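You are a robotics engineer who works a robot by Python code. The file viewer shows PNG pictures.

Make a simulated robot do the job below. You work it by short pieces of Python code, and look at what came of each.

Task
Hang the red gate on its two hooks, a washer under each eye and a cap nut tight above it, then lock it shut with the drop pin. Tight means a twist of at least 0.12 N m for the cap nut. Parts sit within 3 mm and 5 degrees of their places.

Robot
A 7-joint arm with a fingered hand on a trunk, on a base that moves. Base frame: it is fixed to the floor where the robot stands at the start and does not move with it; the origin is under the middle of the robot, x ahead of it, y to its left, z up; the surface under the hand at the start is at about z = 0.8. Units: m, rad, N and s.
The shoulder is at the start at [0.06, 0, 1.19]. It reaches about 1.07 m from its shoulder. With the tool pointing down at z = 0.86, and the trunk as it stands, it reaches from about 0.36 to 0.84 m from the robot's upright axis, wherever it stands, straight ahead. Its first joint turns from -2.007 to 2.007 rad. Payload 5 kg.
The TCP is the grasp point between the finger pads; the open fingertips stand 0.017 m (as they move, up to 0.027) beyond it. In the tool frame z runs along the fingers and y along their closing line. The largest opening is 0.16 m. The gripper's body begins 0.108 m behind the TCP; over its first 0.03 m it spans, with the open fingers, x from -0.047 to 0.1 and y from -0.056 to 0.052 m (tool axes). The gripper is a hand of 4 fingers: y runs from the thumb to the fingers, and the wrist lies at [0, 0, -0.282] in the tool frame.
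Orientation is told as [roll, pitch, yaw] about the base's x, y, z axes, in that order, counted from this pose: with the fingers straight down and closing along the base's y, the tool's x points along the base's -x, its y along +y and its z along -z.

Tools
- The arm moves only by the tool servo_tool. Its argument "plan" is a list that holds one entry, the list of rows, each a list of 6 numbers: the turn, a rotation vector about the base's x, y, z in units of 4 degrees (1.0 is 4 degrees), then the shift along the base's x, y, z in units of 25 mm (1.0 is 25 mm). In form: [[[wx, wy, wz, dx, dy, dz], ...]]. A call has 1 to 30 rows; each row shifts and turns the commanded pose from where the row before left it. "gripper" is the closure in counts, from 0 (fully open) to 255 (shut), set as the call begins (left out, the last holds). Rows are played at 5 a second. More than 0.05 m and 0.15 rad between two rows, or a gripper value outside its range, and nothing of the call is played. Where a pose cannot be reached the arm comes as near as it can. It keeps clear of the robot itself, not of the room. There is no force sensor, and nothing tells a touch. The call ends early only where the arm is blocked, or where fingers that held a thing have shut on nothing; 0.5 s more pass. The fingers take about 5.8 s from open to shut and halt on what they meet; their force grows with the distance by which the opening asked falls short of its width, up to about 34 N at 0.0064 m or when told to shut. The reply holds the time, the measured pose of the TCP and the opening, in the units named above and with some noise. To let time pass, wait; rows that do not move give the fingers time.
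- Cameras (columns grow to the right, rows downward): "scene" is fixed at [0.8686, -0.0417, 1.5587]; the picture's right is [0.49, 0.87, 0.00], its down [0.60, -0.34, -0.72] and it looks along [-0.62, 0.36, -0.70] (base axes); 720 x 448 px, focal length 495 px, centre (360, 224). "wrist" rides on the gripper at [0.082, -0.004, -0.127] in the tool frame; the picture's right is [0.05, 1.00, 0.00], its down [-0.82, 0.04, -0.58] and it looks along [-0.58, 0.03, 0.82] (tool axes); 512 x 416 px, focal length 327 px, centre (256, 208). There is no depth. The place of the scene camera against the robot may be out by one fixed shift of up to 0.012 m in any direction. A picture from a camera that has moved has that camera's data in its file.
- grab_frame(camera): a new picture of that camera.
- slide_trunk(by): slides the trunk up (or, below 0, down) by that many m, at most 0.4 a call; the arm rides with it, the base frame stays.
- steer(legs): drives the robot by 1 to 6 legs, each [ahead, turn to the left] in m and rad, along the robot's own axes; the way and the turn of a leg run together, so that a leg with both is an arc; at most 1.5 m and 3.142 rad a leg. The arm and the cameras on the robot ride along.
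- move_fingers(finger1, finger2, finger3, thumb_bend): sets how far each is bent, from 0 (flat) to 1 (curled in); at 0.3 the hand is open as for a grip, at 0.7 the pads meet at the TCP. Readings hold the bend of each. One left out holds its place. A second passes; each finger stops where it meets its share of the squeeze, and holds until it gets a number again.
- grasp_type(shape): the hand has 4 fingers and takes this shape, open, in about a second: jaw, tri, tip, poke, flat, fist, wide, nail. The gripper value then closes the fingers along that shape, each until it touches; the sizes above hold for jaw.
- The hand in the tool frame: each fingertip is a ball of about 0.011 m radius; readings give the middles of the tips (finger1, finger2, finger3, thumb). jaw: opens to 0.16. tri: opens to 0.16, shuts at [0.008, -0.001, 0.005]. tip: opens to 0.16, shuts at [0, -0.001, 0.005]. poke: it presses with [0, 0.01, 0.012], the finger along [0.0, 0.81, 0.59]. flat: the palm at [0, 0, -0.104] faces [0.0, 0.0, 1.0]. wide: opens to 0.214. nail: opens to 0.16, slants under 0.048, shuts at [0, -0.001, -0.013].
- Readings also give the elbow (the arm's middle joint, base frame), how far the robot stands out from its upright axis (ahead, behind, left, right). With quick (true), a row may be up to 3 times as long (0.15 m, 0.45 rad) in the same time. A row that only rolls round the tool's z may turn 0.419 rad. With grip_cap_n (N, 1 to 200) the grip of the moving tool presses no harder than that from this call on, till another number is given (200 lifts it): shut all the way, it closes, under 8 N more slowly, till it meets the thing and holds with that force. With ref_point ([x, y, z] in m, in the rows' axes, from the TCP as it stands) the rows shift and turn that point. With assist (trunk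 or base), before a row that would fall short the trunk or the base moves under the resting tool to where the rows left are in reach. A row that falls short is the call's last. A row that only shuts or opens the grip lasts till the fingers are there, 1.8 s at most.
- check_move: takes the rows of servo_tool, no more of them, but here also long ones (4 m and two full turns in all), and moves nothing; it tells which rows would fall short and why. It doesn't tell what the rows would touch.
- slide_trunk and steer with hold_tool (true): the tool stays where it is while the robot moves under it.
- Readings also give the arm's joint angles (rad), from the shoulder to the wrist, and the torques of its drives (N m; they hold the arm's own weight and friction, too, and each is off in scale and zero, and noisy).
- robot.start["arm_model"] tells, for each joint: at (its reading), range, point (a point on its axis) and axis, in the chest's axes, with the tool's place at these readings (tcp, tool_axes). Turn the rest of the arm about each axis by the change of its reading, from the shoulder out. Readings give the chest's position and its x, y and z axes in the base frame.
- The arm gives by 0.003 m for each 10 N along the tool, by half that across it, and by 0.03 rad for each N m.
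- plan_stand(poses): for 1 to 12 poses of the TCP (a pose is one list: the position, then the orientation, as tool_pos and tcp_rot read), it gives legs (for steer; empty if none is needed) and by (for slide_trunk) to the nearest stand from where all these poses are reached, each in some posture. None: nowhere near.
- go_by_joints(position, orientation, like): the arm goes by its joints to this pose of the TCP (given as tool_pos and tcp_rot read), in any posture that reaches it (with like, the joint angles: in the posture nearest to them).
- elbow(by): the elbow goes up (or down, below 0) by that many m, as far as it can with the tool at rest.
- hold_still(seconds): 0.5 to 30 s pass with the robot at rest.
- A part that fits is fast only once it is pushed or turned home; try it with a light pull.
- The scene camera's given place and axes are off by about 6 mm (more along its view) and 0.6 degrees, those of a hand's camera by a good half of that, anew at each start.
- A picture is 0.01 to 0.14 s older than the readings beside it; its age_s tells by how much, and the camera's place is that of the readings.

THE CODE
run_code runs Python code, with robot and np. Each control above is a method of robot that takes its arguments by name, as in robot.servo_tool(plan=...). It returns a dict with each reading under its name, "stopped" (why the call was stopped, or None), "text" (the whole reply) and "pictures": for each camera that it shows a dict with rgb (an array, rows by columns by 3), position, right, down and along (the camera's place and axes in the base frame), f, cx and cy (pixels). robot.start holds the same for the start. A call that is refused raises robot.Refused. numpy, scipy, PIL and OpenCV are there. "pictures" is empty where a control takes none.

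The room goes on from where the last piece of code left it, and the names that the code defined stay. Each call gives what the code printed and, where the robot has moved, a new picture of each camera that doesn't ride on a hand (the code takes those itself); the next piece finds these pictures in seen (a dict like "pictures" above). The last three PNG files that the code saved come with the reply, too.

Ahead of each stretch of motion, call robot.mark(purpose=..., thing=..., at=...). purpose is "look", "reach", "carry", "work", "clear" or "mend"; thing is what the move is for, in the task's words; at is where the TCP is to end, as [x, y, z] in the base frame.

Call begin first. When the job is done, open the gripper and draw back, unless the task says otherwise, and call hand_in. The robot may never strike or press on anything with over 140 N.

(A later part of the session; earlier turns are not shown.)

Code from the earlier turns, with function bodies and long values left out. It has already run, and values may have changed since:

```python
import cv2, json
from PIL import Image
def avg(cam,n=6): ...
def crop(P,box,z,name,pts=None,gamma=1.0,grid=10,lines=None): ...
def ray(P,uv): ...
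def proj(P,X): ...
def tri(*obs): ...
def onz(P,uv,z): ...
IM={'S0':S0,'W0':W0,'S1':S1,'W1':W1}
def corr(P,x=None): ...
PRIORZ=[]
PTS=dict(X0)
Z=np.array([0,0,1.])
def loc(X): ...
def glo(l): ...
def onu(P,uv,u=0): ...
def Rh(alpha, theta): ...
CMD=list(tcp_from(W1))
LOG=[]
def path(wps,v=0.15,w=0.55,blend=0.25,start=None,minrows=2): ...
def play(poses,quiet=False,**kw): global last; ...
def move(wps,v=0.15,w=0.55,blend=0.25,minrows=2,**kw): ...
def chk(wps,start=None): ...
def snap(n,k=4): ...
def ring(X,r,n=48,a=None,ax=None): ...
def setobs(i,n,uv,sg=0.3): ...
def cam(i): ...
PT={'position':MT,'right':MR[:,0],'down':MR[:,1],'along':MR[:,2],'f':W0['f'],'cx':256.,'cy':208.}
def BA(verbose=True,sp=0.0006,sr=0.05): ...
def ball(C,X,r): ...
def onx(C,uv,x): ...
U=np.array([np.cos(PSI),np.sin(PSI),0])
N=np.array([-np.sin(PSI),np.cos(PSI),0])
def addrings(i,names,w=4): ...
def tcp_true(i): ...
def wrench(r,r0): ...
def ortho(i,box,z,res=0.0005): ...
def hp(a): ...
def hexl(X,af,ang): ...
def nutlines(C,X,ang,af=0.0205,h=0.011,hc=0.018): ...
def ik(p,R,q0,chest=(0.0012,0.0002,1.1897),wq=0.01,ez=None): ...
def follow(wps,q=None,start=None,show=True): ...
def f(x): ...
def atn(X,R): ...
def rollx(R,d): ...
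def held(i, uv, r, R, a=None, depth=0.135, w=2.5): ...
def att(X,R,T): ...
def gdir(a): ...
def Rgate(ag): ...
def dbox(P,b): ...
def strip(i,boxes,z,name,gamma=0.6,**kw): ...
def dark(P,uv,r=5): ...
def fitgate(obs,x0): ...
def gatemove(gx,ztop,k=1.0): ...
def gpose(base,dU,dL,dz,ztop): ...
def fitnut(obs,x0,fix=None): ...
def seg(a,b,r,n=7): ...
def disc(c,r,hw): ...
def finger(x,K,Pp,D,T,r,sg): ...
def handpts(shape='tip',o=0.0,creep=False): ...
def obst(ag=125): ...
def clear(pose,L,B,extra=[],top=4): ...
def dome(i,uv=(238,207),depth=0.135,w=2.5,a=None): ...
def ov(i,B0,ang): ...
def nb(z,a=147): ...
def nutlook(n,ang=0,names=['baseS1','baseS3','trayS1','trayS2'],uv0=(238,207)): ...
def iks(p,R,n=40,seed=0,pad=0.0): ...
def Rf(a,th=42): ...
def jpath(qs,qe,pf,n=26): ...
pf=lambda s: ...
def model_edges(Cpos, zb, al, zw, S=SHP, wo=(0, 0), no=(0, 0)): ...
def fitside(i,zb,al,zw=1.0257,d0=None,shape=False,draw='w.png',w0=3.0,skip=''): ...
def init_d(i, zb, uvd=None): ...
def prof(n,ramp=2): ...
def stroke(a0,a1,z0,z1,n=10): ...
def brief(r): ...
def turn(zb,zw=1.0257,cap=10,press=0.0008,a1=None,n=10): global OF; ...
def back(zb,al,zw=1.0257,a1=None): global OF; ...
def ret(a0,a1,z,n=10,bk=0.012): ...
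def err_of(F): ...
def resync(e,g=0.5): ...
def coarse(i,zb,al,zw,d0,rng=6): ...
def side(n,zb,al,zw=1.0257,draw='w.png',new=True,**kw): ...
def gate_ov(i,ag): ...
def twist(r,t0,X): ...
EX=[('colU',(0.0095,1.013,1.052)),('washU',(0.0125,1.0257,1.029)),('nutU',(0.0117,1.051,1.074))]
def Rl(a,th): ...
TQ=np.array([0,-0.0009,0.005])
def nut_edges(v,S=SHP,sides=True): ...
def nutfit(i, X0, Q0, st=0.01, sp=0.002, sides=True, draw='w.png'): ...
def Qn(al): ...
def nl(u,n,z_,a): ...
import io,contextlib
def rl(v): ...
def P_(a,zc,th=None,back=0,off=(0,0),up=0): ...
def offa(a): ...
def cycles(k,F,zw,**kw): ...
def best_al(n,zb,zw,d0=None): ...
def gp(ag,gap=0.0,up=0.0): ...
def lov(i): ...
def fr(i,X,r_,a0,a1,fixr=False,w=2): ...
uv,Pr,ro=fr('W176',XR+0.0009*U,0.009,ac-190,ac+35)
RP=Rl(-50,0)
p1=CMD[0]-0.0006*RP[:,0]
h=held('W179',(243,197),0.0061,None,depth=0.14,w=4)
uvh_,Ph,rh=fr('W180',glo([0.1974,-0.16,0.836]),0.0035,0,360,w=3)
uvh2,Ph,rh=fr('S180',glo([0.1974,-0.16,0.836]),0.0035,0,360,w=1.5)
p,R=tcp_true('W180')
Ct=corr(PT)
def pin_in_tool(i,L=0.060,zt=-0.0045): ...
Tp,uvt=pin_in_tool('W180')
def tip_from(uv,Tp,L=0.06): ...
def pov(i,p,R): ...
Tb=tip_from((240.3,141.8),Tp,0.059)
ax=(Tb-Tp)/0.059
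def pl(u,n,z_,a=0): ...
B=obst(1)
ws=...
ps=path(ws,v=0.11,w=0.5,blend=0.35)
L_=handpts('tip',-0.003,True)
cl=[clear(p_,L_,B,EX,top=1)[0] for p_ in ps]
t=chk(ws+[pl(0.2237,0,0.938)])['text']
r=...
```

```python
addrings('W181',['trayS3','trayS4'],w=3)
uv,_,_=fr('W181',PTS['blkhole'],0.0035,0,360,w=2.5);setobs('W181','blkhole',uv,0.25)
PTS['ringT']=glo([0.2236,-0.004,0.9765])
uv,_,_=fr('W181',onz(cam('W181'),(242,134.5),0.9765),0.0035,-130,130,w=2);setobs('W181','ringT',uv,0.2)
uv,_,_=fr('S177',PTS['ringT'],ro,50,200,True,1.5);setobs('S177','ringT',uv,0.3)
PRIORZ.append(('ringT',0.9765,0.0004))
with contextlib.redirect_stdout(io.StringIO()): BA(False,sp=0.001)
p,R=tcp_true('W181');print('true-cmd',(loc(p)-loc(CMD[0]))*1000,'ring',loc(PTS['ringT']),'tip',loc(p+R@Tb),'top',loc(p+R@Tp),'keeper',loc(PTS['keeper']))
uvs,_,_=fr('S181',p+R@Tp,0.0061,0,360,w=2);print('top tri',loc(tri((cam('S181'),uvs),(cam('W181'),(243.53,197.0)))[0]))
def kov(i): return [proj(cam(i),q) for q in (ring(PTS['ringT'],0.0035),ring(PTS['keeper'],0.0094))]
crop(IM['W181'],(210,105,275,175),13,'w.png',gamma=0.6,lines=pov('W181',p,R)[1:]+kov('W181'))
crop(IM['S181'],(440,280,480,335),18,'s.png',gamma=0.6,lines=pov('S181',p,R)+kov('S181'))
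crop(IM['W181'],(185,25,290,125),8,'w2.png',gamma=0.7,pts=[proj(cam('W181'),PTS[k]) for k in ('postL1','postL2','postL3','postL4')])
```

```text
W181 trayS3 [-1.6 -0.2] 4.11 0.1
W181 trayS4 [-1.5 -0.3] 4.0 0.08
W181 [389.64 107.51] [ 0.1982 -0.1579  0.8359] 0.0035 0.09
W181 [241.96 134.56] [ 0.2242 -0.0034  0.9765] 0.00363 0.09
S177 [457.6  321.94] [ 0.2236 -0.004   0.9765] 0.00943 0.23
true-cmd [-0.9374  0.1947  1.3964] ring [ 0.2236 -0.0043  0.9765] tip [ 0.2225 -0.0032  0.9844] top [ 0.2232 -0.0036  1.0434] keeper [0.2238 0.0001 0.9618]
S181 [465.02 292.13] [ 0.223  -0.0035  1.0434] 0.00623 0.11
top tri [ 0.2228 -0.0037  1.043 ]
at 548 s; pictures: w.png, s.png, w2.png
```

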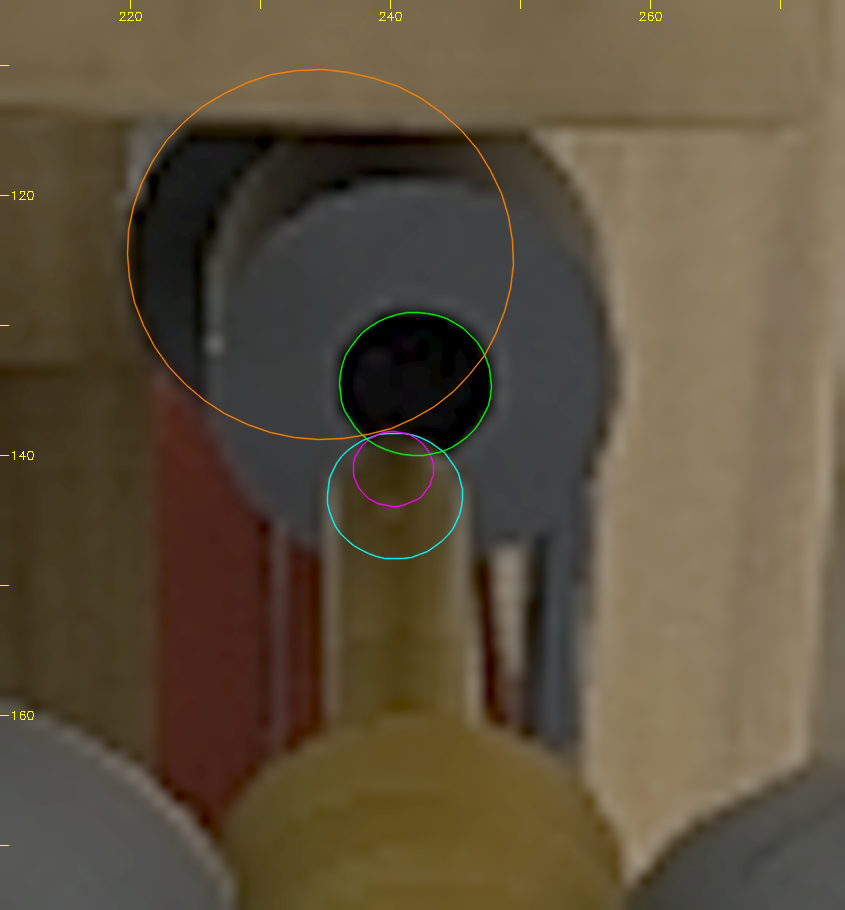

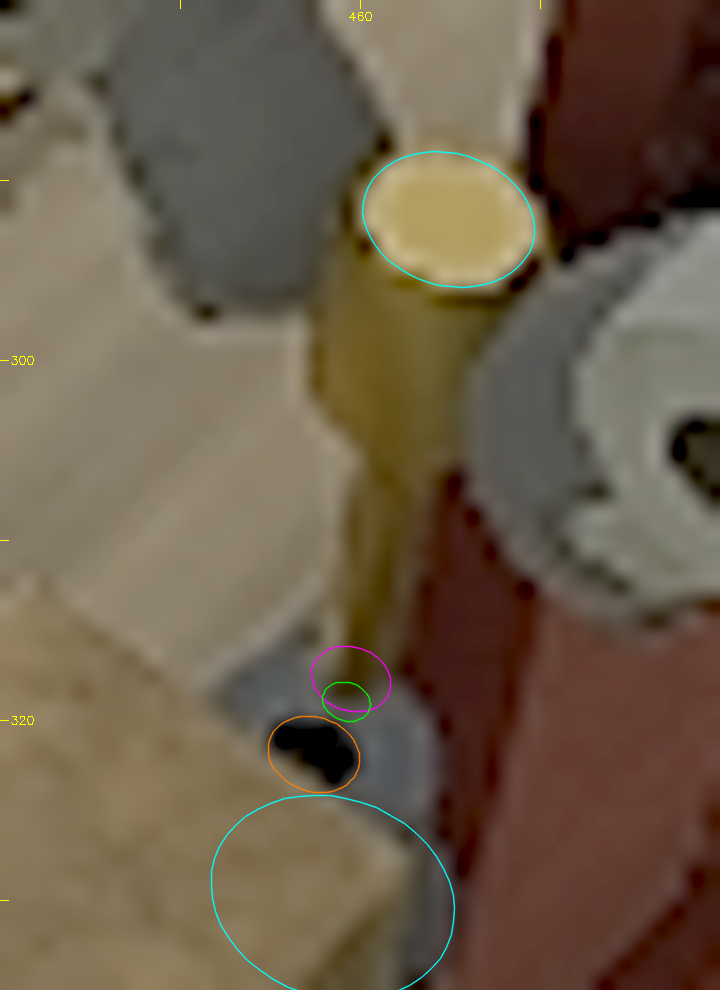

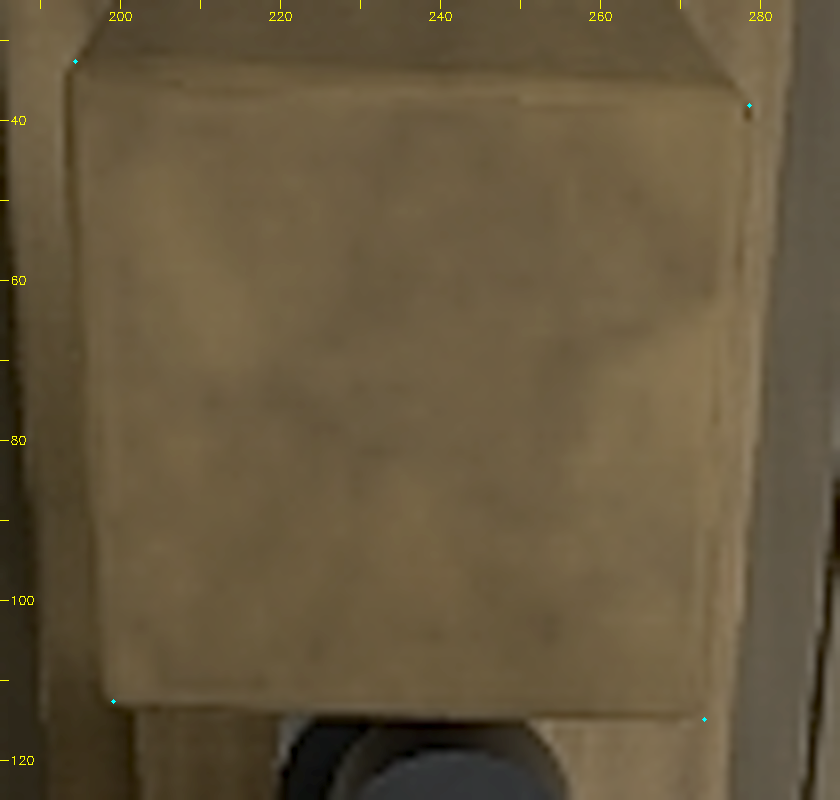

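```python
CMD[0]=p.copy()
r=move([pl(0.2236,-0.0043,0.981),pl(0.2236,-0.0043,0.969)],v=0.018)
IM['W182']=avg('wrist',3);h=held('W182',(243,197),0.0061,None,depth=0.14,w=4);print(h)
if np.linalg.norm(h[1]-[243.53,197.0])<0.9:
    r=move([pl(0.2237,0.0004,0.9665)],v=0.008)
snap(183,4);print(held('W183',(243,197),0.0061,None,depth=0.14,w=4))
def pinlook(n):
    W,S='W%d'%n,'S%d'%n
    with contextlib.redirect_stdout(io.StringIO()):
        addrings(W,['trayS3','trayS4'],w=3)
        uv,_,_=fr(W,PTS['blkhole'],0.0035,0,360,w=3);setobs(W,'blkhole',uv,0.25);BA(False,sp=0.001)
    p,R=tcp_true(W);print('true-cmd',(loc(p)-loc(CMD[0]))*1000,'tip',loc(p+R@Tb),'top',loc(p+R@Tp))
    ko=lambda i:[proj(cam(i),q) for q in (ring(glo([0.2237,0,0.9765]),0.0094),ring(PTS['keeper'],0.0094))]
    crop(IM[W],(205,115,280,215),10,'w.png',gamma=0.55,lines=ko(W))
    crop(IM[W],(205,115,280,215),10,'w1.png',gamma=0.55)
    crop(IM[S],(435,280,490,345),15,'s.png',gamma=0.6,lines=ko(S)[:1])
    return p,R
p,R=pinlook(183)
```

```text
t 550.0 tcp loc [ 0.2242 -0.005   1.022 ] err mm [-0.1 -0.5 -1.5] rot err deg [ 0.32 -0.17  0.02] read-cam [ 1.2 -1.5 -1. ]
  grip 0.0128 bend [0.27, 0.68, 0.27, 0.67] tips [[0.0306, 0.0941, 0.0042], [-0.0002, 0.015, 0.0059], [-0.0298, 0.0951, 0.0051], [-0.0003, -0.0184, 0.0043]] 
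  q [0.326, 1.244, 1.398, 1.602, 2.459, -1.707, 1.438] tau [-1.29, -27.84, 12.71, -5.08, 0.07, 0.0, 0.05] elbow [0.4209, -0.0795, 1.3603] chest [0.0003, -0.0004, 1.2402]
(array([ 0.0004,  0.    , -0.0048]), array([243.4587, 196.8699]), np.float64(0.006017317220510524), np.float64(0.13514235512521122))
t 551.5 tcp loc [0.2241 0.0001 1.0199] err mm [ 0.3 -0.3 -1.2] rot err deg [ 0.36 -0.14  0.01] read-cam [-0.4 -0.3 -1.6]
  grip 0.0128 bend [0.27, 0.68, 0.27, 0.67] tips [[0.0306, 0.0941, 0.0042], [-0.0002, 0.015, 0.0059], [-0.0298, 0.0951, 0.0051], [-0.0003, -0.0184, 0.0043]] 
  q [0.318, 1.25, 1.393, 1.588, 2.456, -1.705, 1.431] tau [-1.07, -28.3, 12.19, -5.12, -0.04, 0.15, -0.04] elbow [0.4223, -0.0785, 1.356] chest [0.0004, -0.0003, 1.2402]
(array([ 0.0005,  0.    , -0.005 ]), array([243.5025, 197.0269]), np.float64(0.006029629444398684), np.float64(0.23093595630758454))
true-cmd [ 0.785  -0.1308 -0.9513] tip [0.2242 0.0005 0.9656] top [ 0.2249 -0.      1.0245]
at 552 s; pictures: scene, w.png, w1.png, s.png
```

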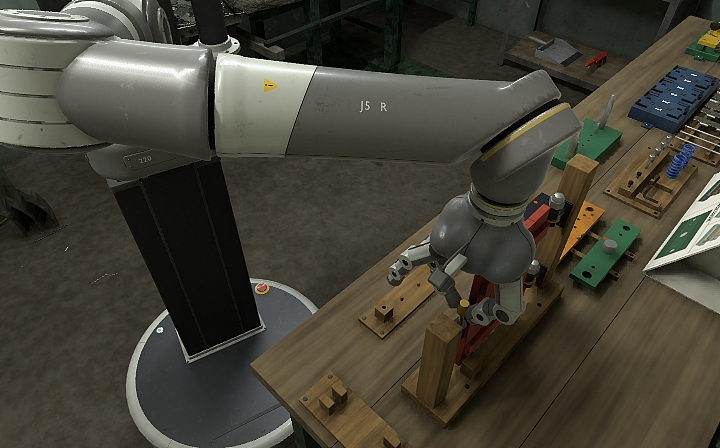

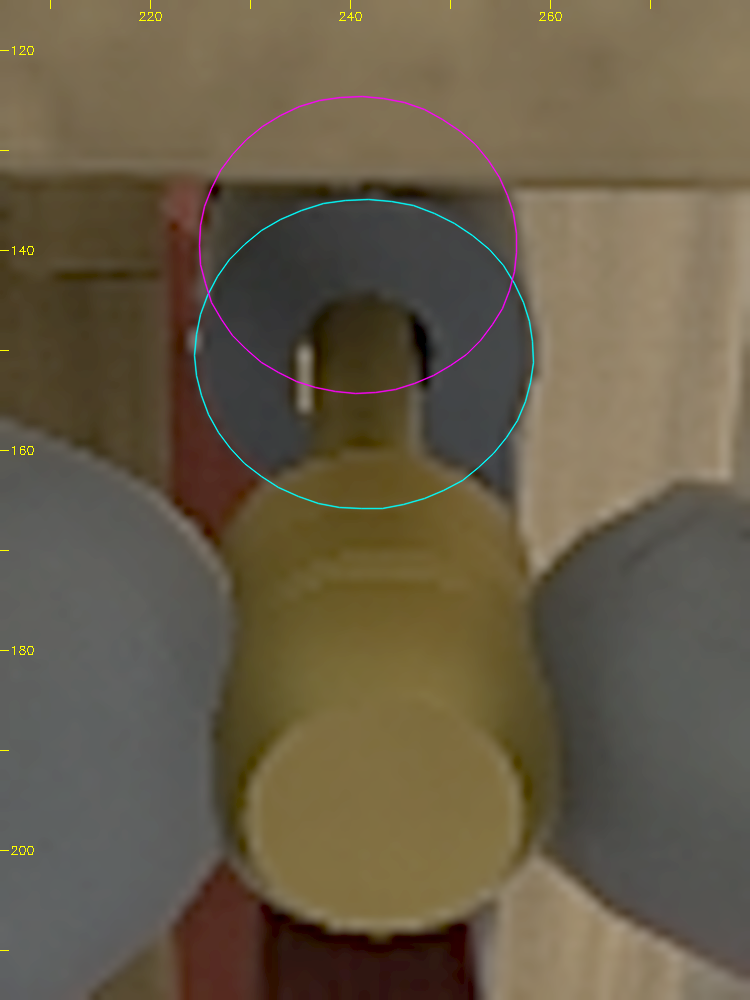

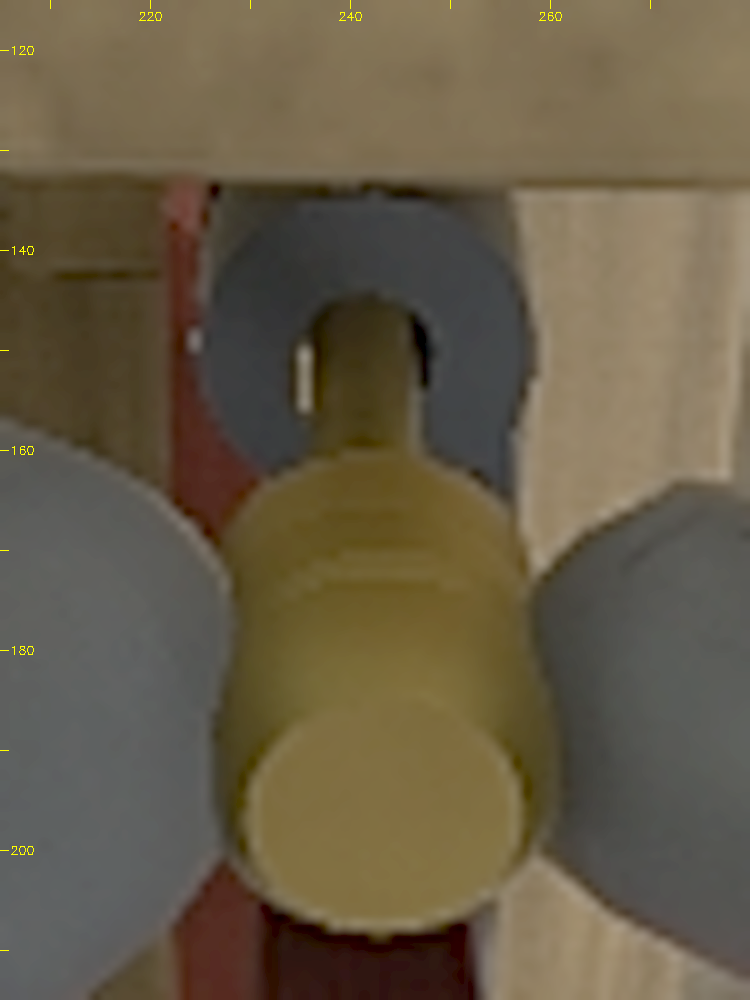

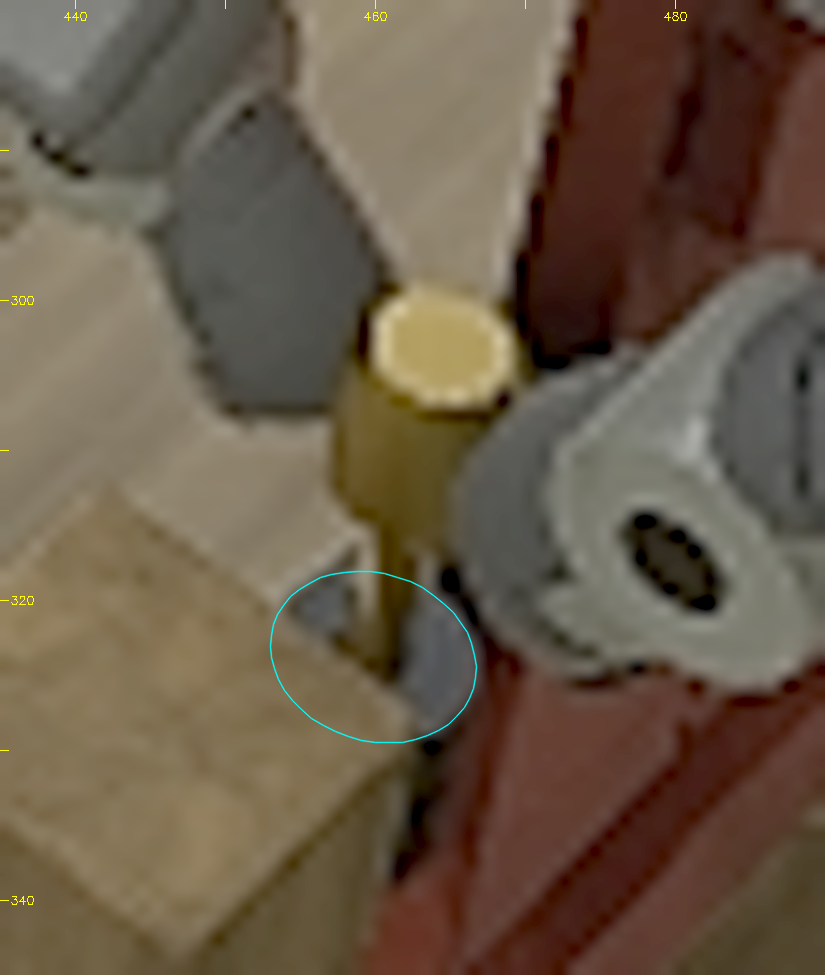

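```python
robot.mark(purpose='work',thing='drop pin',at=[float(v) for v in pl(0.2229,0.0002,0.9395)[0]])
r=move([pl(0.2231,0.0002,0.957)],v=0.02)
IM['W184']=avg('wrist',2);h=held('W184',(243,197),0.0061,None,depth=0.14,w=4);w_=wrench(LOG[-1][0],LOG[-2][0]);print(h,w_)
if np.linalg.norm(h[1]-[243.5,197.0])<1.2 and w_[2]<7:
    r=move([pl(0.2229,0.0002,0.9392)],v=0.022);print(wrench(LOG[-1][0],LOG[-2][0]))
snap(185,4);print(held('W185',(243,197),0.0061,None,depth=0.14,w=4))
p,R=pinlook(185)
```

```text
t 552.7 tcp loc [ 0.2235 -0.0001  1.0103] err mm [ 0.3 -0.2 -1.2] rot err deg [ 0.34 -0.07  0.06] read-cam [ 0.8 -1.3 -1.2]
  grip 0.0128 bend [0.27, 0.68, 0.27, 0.67] tips [[0.0306, 0.0941, 0.0042], [-0.0002, 0.015, 0.0059], [-0.0298, 0.0951, 0.0051], [-0.0003, -0.0184, 0.0043]] 
  q [0.316, 1.26, 1.382, 1.59, 2.438, -1.689, 1.428] tau [-1.28, -28.61, 12.32, -4.57, 0.02, 0.01, 0.01] elbow [0.4251, -0.0793, 1.3511] chest [0.0004, -0.0003, 1.2402]
(array([ 0.0003,  0.    , -0.0047]), array([243.5114, 197.0181]), np.float64(0.006010988965176464), np.float64(0.20608510764552493)) [ 1.9097  0.51   -0.6519  0.0715  0.4087  0.0439]
t 554.7 tcp loc [0.2233 0.0006 0.9912] err mm [ 0.9 -0.  -2.5] rot err deg [ 0.38 -0.09  0.04] read-cam [-0.7 -1.  -0.8]
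  grip 0.0128 bend [0.27, 0.68, 0.27, 0.67] tips [[0.0306, 0.0941, 0.0042], [-0.0002, 0.015, 0.0059], [-0.0298, 0.0951, 0.0051], [-0.0003, -0.0184, 0.0043]] 
  q [0.314, 1.297, 1.375, 1.595, 2.395, -1.677, 1.433] tau [-1.37, -28.66, 12.49, -3.88, 0.07, 0.14, -0.01] elbow [0.4295, -0.0776, 1.3384] chest [0.0004, -0.0003, 1.2405]
[ 2.4938  1.1474  0.0263 -0.4849  0.7036 -0.0026]
(array([ 0.0003,  0.    , -0.0047]), array([243.4391, 197.0426]), np.float64(0.006011784341475997), np.float64(0.17138714141097114))
true-cmd [ 0.7175  0.0448 -2.0259] tip [0.2233 0.0004 0.9372] top [ 0.224  -0.0001  0.9962]
at 555 s; pictures: scene, w.png, w1.png, s.png
```

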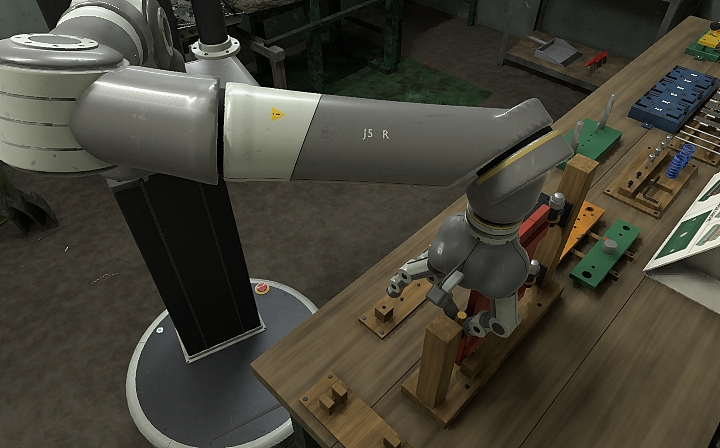

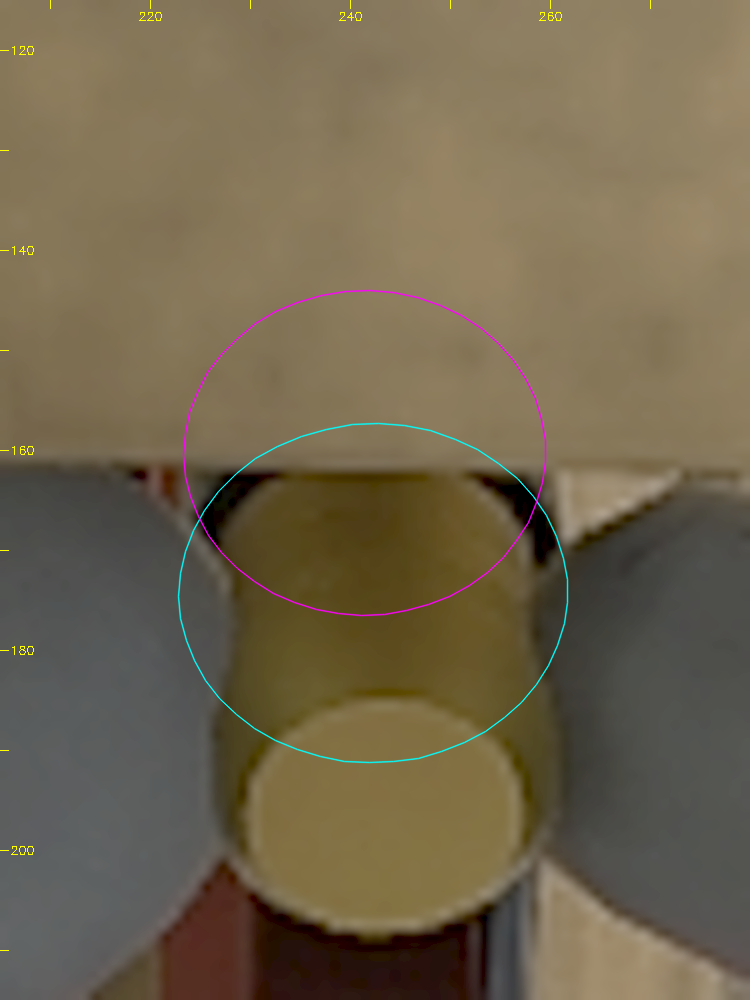

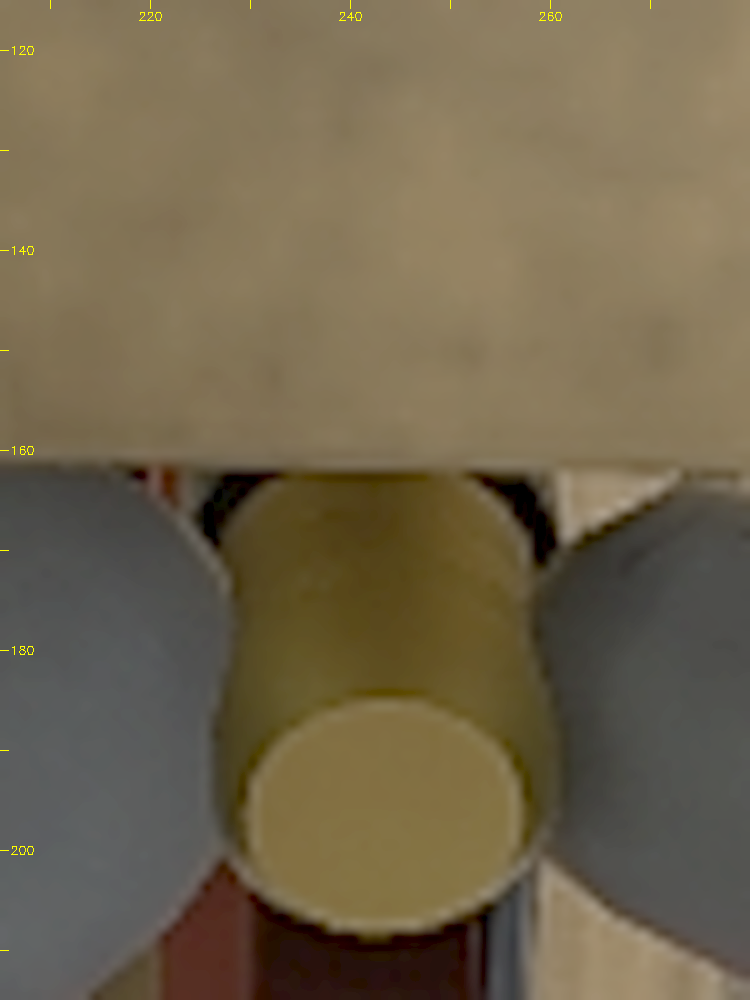

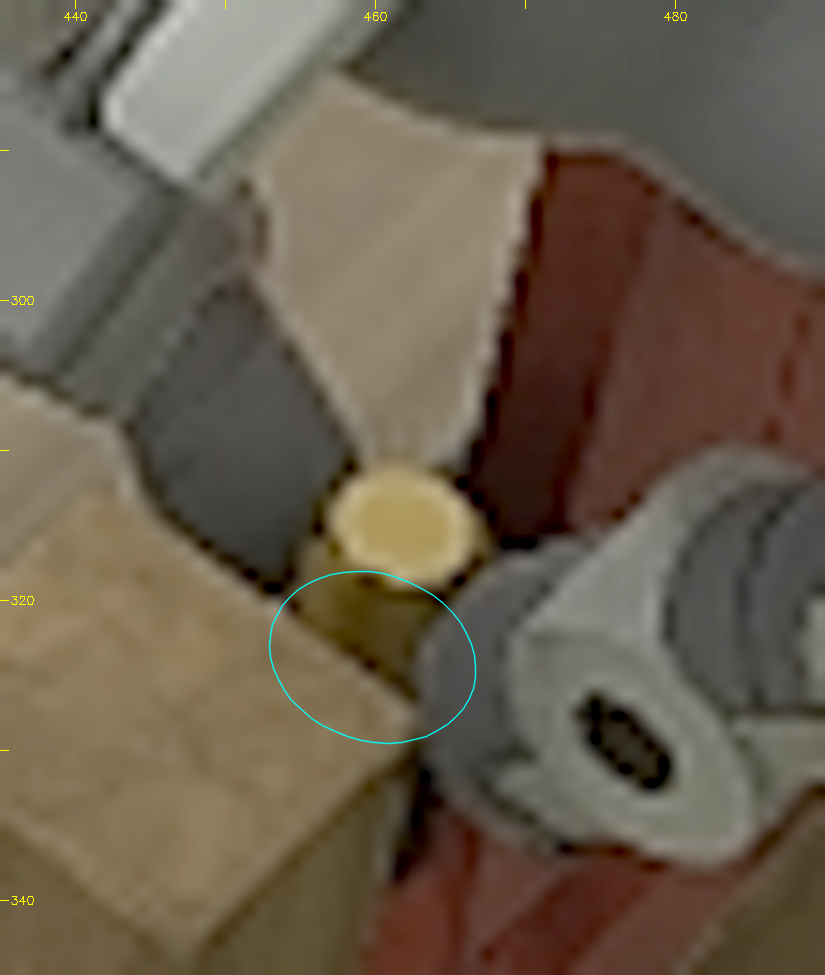

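```python
uvs,_,_=fr('S185',p+R@Tp,0.0061,0,360,w=2);print('top tri',loc(tri((cam('S185'),uvs),(cam('W185'),(243.44,197.04)))[0]),'on axis',loc(onu(cam('S185'),uvs,0.2237)))
r=move([pl(0.2229,0.0002,0.9372)],v=0.01);print(wrench(LOG[-1][0],LOG[-2][0]))
snap(186,4);h=held('W186',(243,197),0.0061,None,depth=0.14,w=4);print(h)
uvs2,_,_=fr('S186',p+R@Tp,0.0061,0,360,w=2);print('on axis',loc(onu(cam('S186'),uvs2,0.2237)))
crop(IM['W186'],(0,0,512,416),2,'w2.png',gamma=0.7)
```

```text
S185 [461.88 315.08] [ 0.2232 -0.0002  0.9962] 0.00626 0.1
top tri [ 0.2238 -0.0001  0.9965] on axis [0.2237 0.     0.9969]
t 555.5 tcp loc [ 0.2239 -0.0001  0.9916] err mm [ 0.4 -0.8 -0.1] rot err deg [ 0.37 -0.06  0.08] read-cam [ 0.7 -0.1 -2.6]
  grip 0.0128 bend [0.27, 0.68, 0.27, 0.67] tips [[0.0306, 0.0941, 0.0042], [-0.0002, 0.015, 0.0059], [-0.0298, 0.0951, 0.0051], [-0.0003, -0.0184, 0.0043]] 
  q [0.312, 1.299, 1.374, 1.595, 2.393, -1.676, 1.433] tau [-1.17, -28.42, 12.79, -4.26, 0.02, 0.12, -0.05] elbow [0.4264, -0.0792, 1.3376] chest [0.0003, -0.0004, 1.2405]
[-1.236  -0.2929 -0.0756  0.0556 -0.2977 -0.0412]
(array([ 0.0004,  0.    , -0.0048]), array([243.4466, 197.0722]), np.float64(0.006014415312044835), np.float64(0.12930192797220855))
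S186 [461.96 315.9 ] [0.2242 0.0006 0.9962] 0.00626 0.11
on axis [0.2237 0.0004 0.9954]
at 556 s; pictures: scene, w2.png
```

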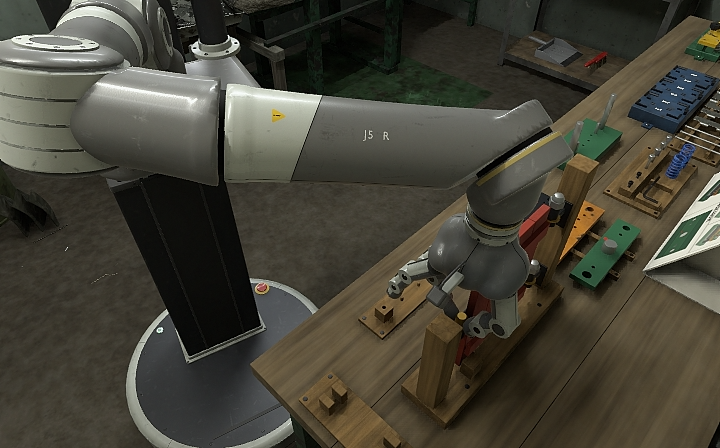

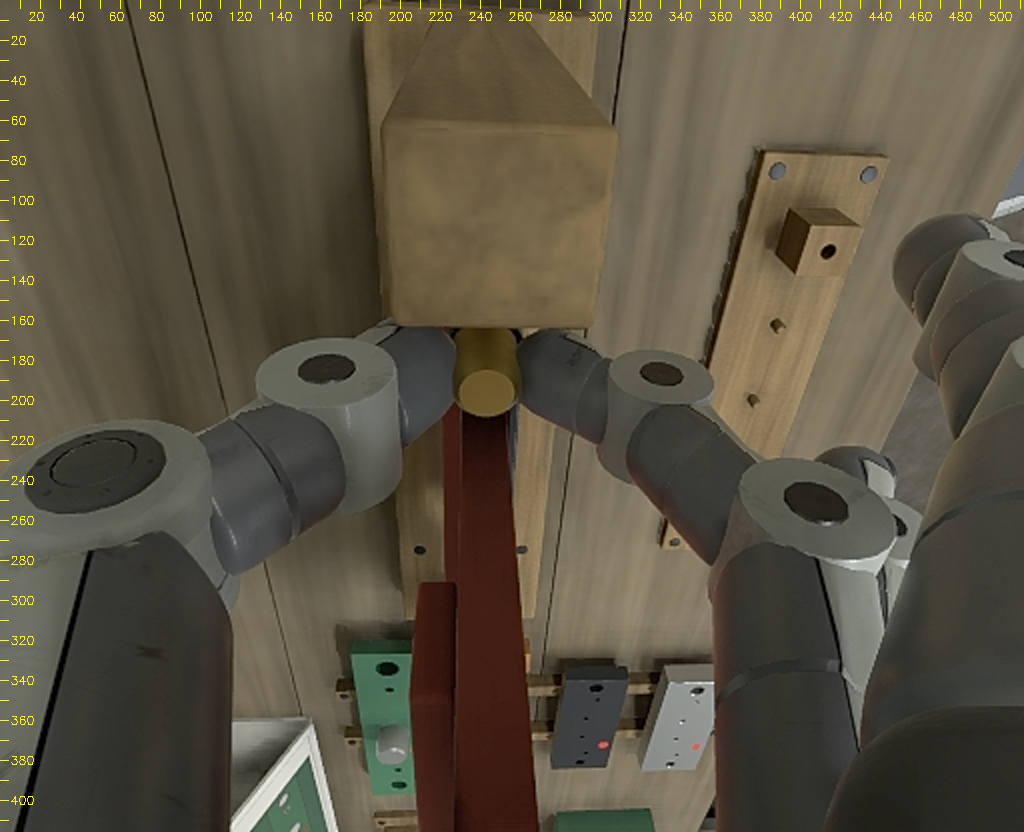

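```python
for Lh in (0.017,0.018,0.019,0.020): print(Lh,proj(Ct,Tp+ax*Lh+np.array([0.008,0,0])))
up=(CMD[0]+0.125*Z+0.005*U,CMD[1].copy());fin=(glo([0.26,-0.17,1.13]),Rh(200,0))
robot.mark(purpose='clear',thing='drop pin',at=[float(v) for v in fin[0]])
r=play([(CMD[0].copy(),CMD[1].copy())],quiet=True,gripper=205);brief(r)
snap(187,4);h=held('W187',(243,196),0.0061,None,depth=0.14,w=4);print(h)
uvs3,_,_=fr('S187',glo([0.2237,0,0.995]),0.0061,0,360,w=2);print('on axis',loc(onu(cam('S187'),uvs3,0.2237)))
crop(IM['W187'],(190,130,300,230),9,'w.png',gamma=0.55)
crop(IM['S187'],(435,280,490,345),15,'s.png',gamma=0.6)
```

```text
0.017 [242.7703 162.4869]
0.018 [242.7063 161.5034]
0.019 [242.643  160.5304]
0.02 [242.5804 159.5678]
   t 557.2 grip 0.0324 tips [-0.0005, 0.026, 0.0064] [0.0, -0.0278, 0.0038] q5 2.393 tau [-0.73, -28.68, 12.12, -3.93, 0.03, 0.06, 0.0] elb 1.3376
(array([ 0.0011,  0.0004, -0.006 ]), array([244.2789, 197.0577]), np.float64(0.006087519981011358), np.float64(0.2245963920406147))
S187 [461.71 315.73] [ 0.2234 -0.0001  0.995 ] 0.00617 0.09
on axis [0.2237 0.     0.9954]
at 557 s; pictures: scene, w.png, s.png
```

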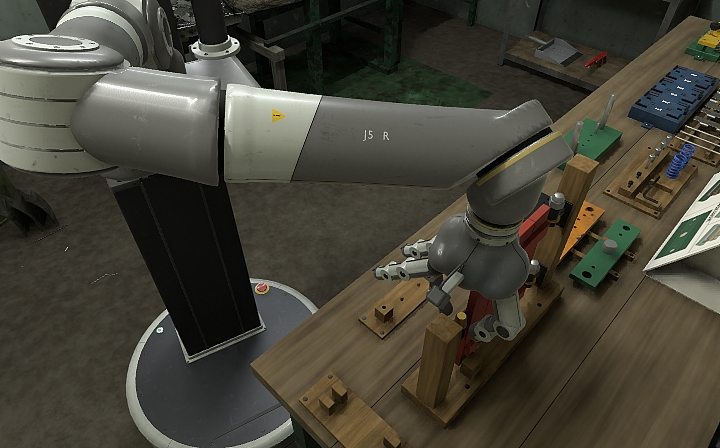

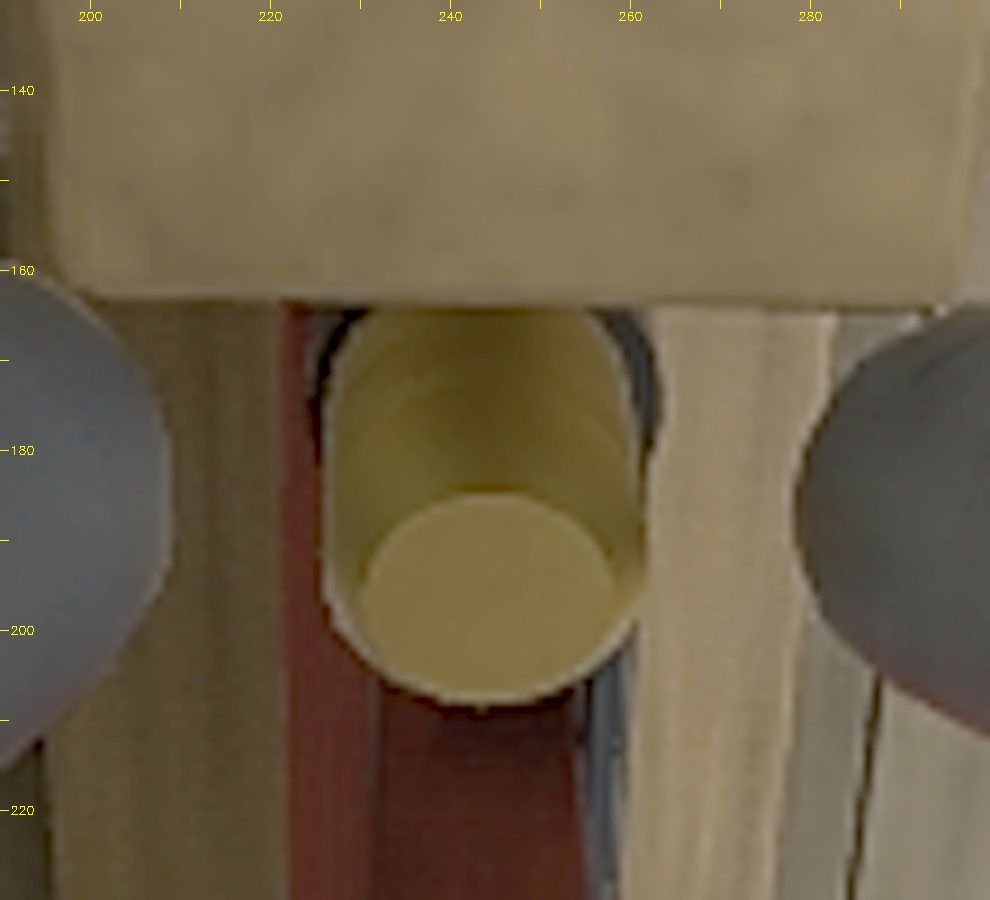

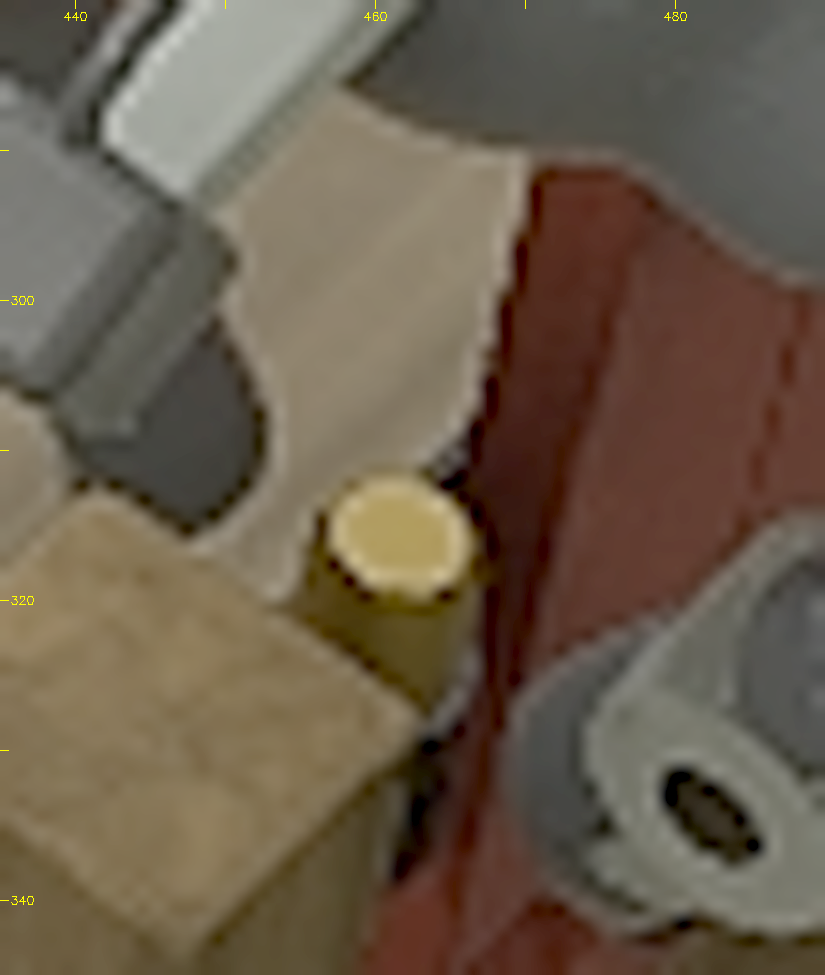

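```python
B=obst(0);B.pop('pin');B['pinH']=(0,(0.2157,0.2317,-0.008,0.008,0.976,0.9955))
up=(CMD[0]+0.125*Z+0.008*U,CMD[1].copy());fin=(glo([0.26,-0.2,1.13]),Rh(195,0))
ws=[(CMD[0]+0.04*Z+0.001*U,CMD[1].copy()),up,fin]
ps=path(ws,v=0.1,blend=0.3)
cl=[min(clear(p_,handpts('tip',o),B,EX,top=1)[0] for o in (0.008,0.008+0.002*k,min(0.072,0.008+0.01*k))) for k,p_ in enumerate(ps)];print(cl)
t=chk(ws)['text']
if t.startswith('every') and min(cl)[0]>3:
    r=play(ps,gripper=0)
    snap(188,4)
    crop(IM['W188'],(0,0,512,416),2,'w2.png',gamma=0.7)
    u=proj(cam('W188'),PTS['keeper']);print(u)
    crop(IM['W188'],(u[0]-40,u[1]-35,u[0]+40,u[1]+35),12,'w.png',gamma=0.5)
    crop(IM['S188'],(400,140,620,400),4,'s.png',gamma=0.7)
    uvs3,_,_=fr('S188',glo([0.2237,0,0.995]),0.0061,0,360,w=2);print('on axis',loc(onu(cam('S188'),uvs3,0.2237)))
```

```text
[(7.0, 'th', 'pinH'), (7.3, 'th', 'pinH'), (13.7, 'th', 'postL'), (15.5, 'th', 'batU'), (16.7, 'th', 'batU'), (19.2, 'th', 'gate'), (23.2, 'th', 'gate'), (29.3, 'th', 'gate'), (30.4, 'th', 'gate'), (34.0, 'th', 'gate'), (38.9, 'th', 'gate'), (45.1, 'th', 'gate'), (52.7, 'th', 'gate'), (58.6, 'th', 'gate'), (68.7, 'th', 'gate'), (82.5, 'th', 'gate'), (98.5, 'th', 'gate'), (112.1, 'th', 'gate'), (120.8, 'th', 'gate'), (124.1, 'th', 'gate')]
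every row is in reach
fingertips at the last pose, as now bent (base frame): [[0.279, 0.144, 1.14], [0.375, 0.177, 1.121], [0.278, 0.204, 1.139], [0.429, 0.179, 1.123]]
t 561.6 tcp loc [ 0.2622 -0.2007  1.1278] err mm [-0.  -2.3 -2.2] rot err deg [-0.15 -0.07  0.34] read-cam [ 1.7  0.1 -0.3]
  grip 0.1593 bend [0.03, 0.3, 0.01, 0.3] tips [[0.0299, 0.1223, -0.0131], [0.0004, 0.091, 0.0065], [-0.0296, 0.1246, -0.0146], [-0.0005, -0.0928, 0.0039]] 
  q [0.827, 0.901, 1.754, 2.215, 2.676, -1.562, 1.787] tau [-1.68, -14.56, 8.76, -8.18, 0.11, 0.06, -0.02] elbow [0.2922, -0.1936, 1.4887] chest [0.0018, 0.0004, 1.2399]
[ 60.4839 171.1498]
S188 [461.67 315.71] [ 0.2234 -0.0002  0.995 ] 0.00621 0.1
on axis [ 0.2237 -0.0001  0.9954]
at 562 s; pictures: scene, w2.png, w.png, s.png
```

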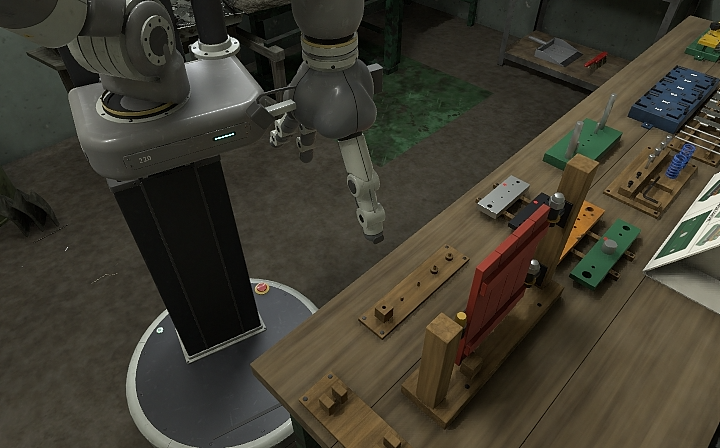

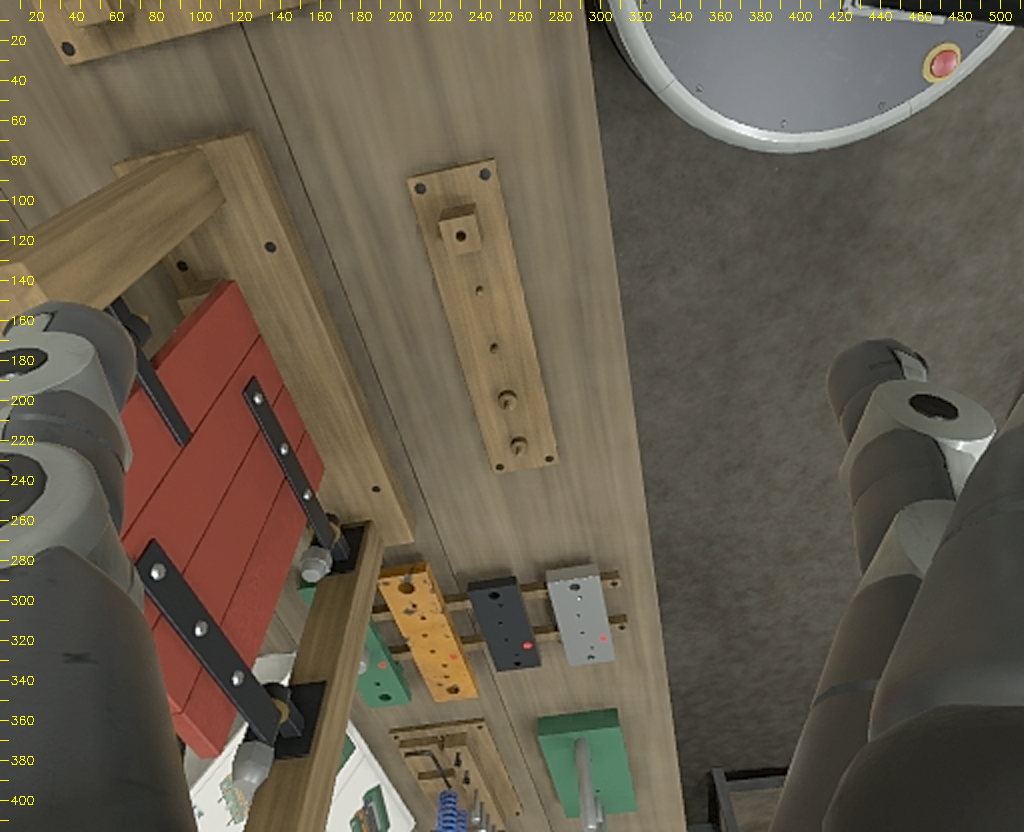

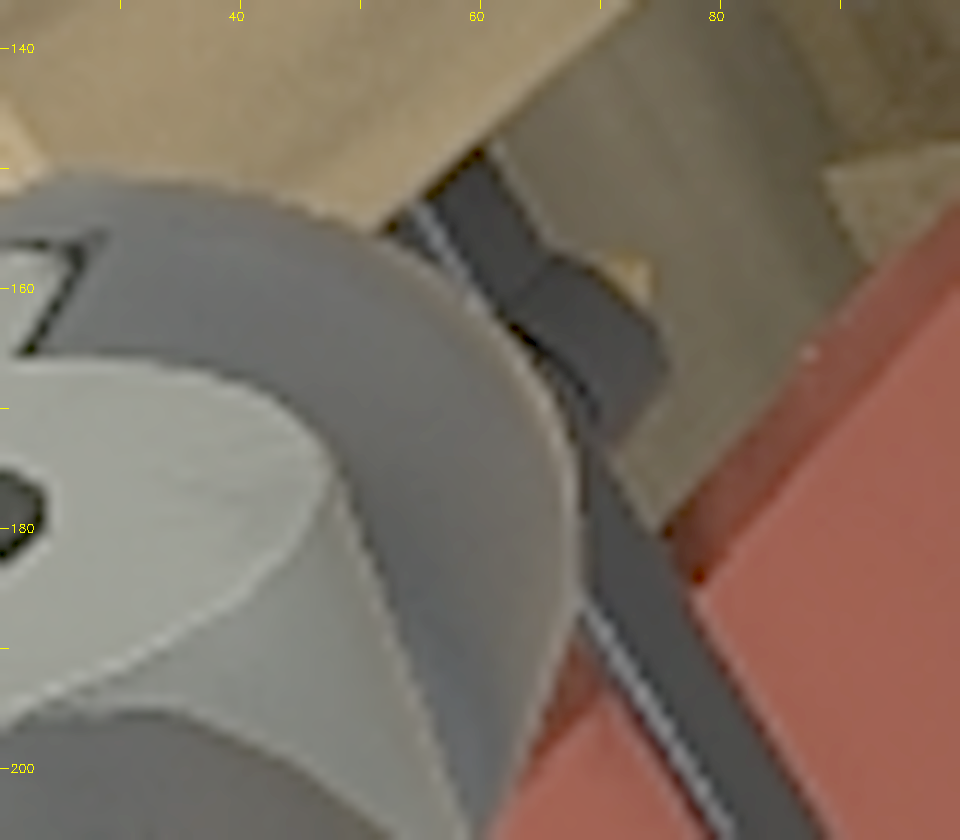

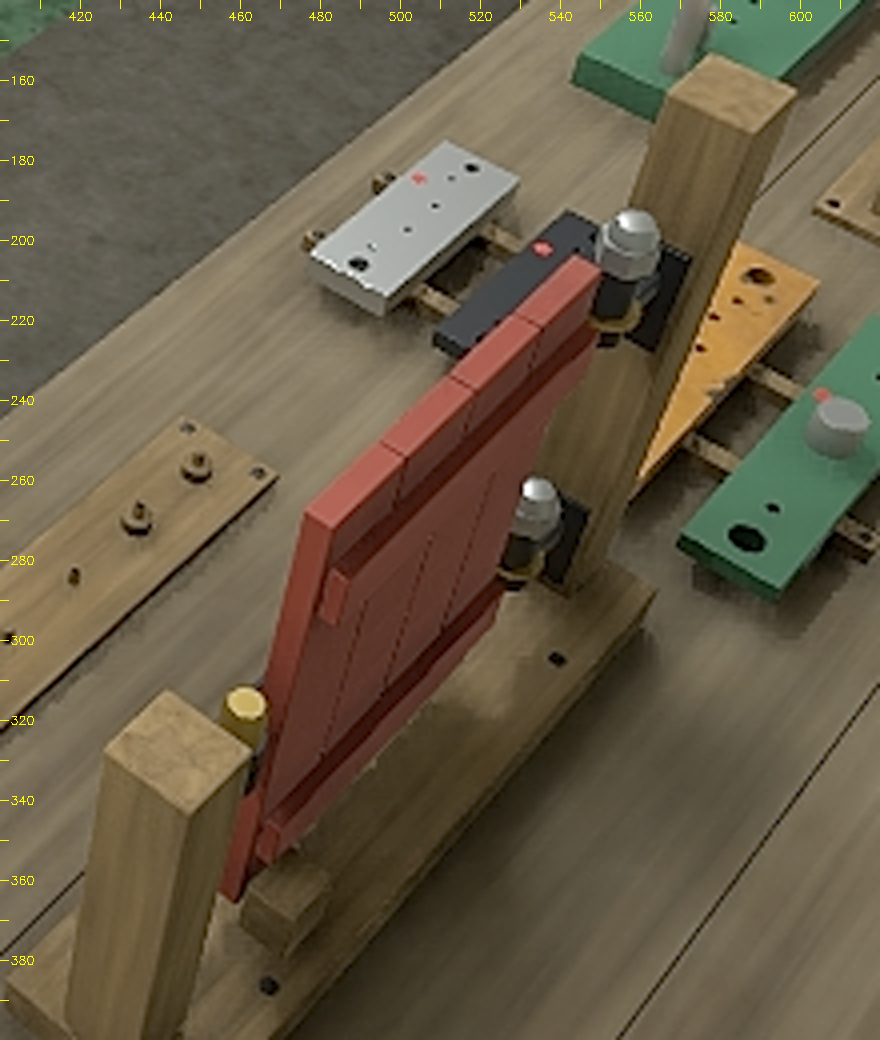

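```python
def tile(i,b,z=12):
    crop(IM[i],b,z,'/tmp/t.bmp',gamma=0.6,grid=0);return np.array(Image.open('/tmp/t.bmp'))
Image.fromarray(np.vstack([np.hstack([tile(i,b) for i in ('S174','S188')]) for b in ((537,188,577,228),(514,254,554,294))])).save('s.png')
a=robot.start['pictures']['scene']['rgb'];b=IM['S188']['rgb']
Image.fromarray(cv2.resize(np.hstack([a[:,240:],b[:,240:]]).astype(np.uint8),None,fx=1.8,fy=1.8,interpolation=cv2.INTER_CUBIC)).save('w.png')
```

```text
at 562 s; pictures: s.png, w.png
```

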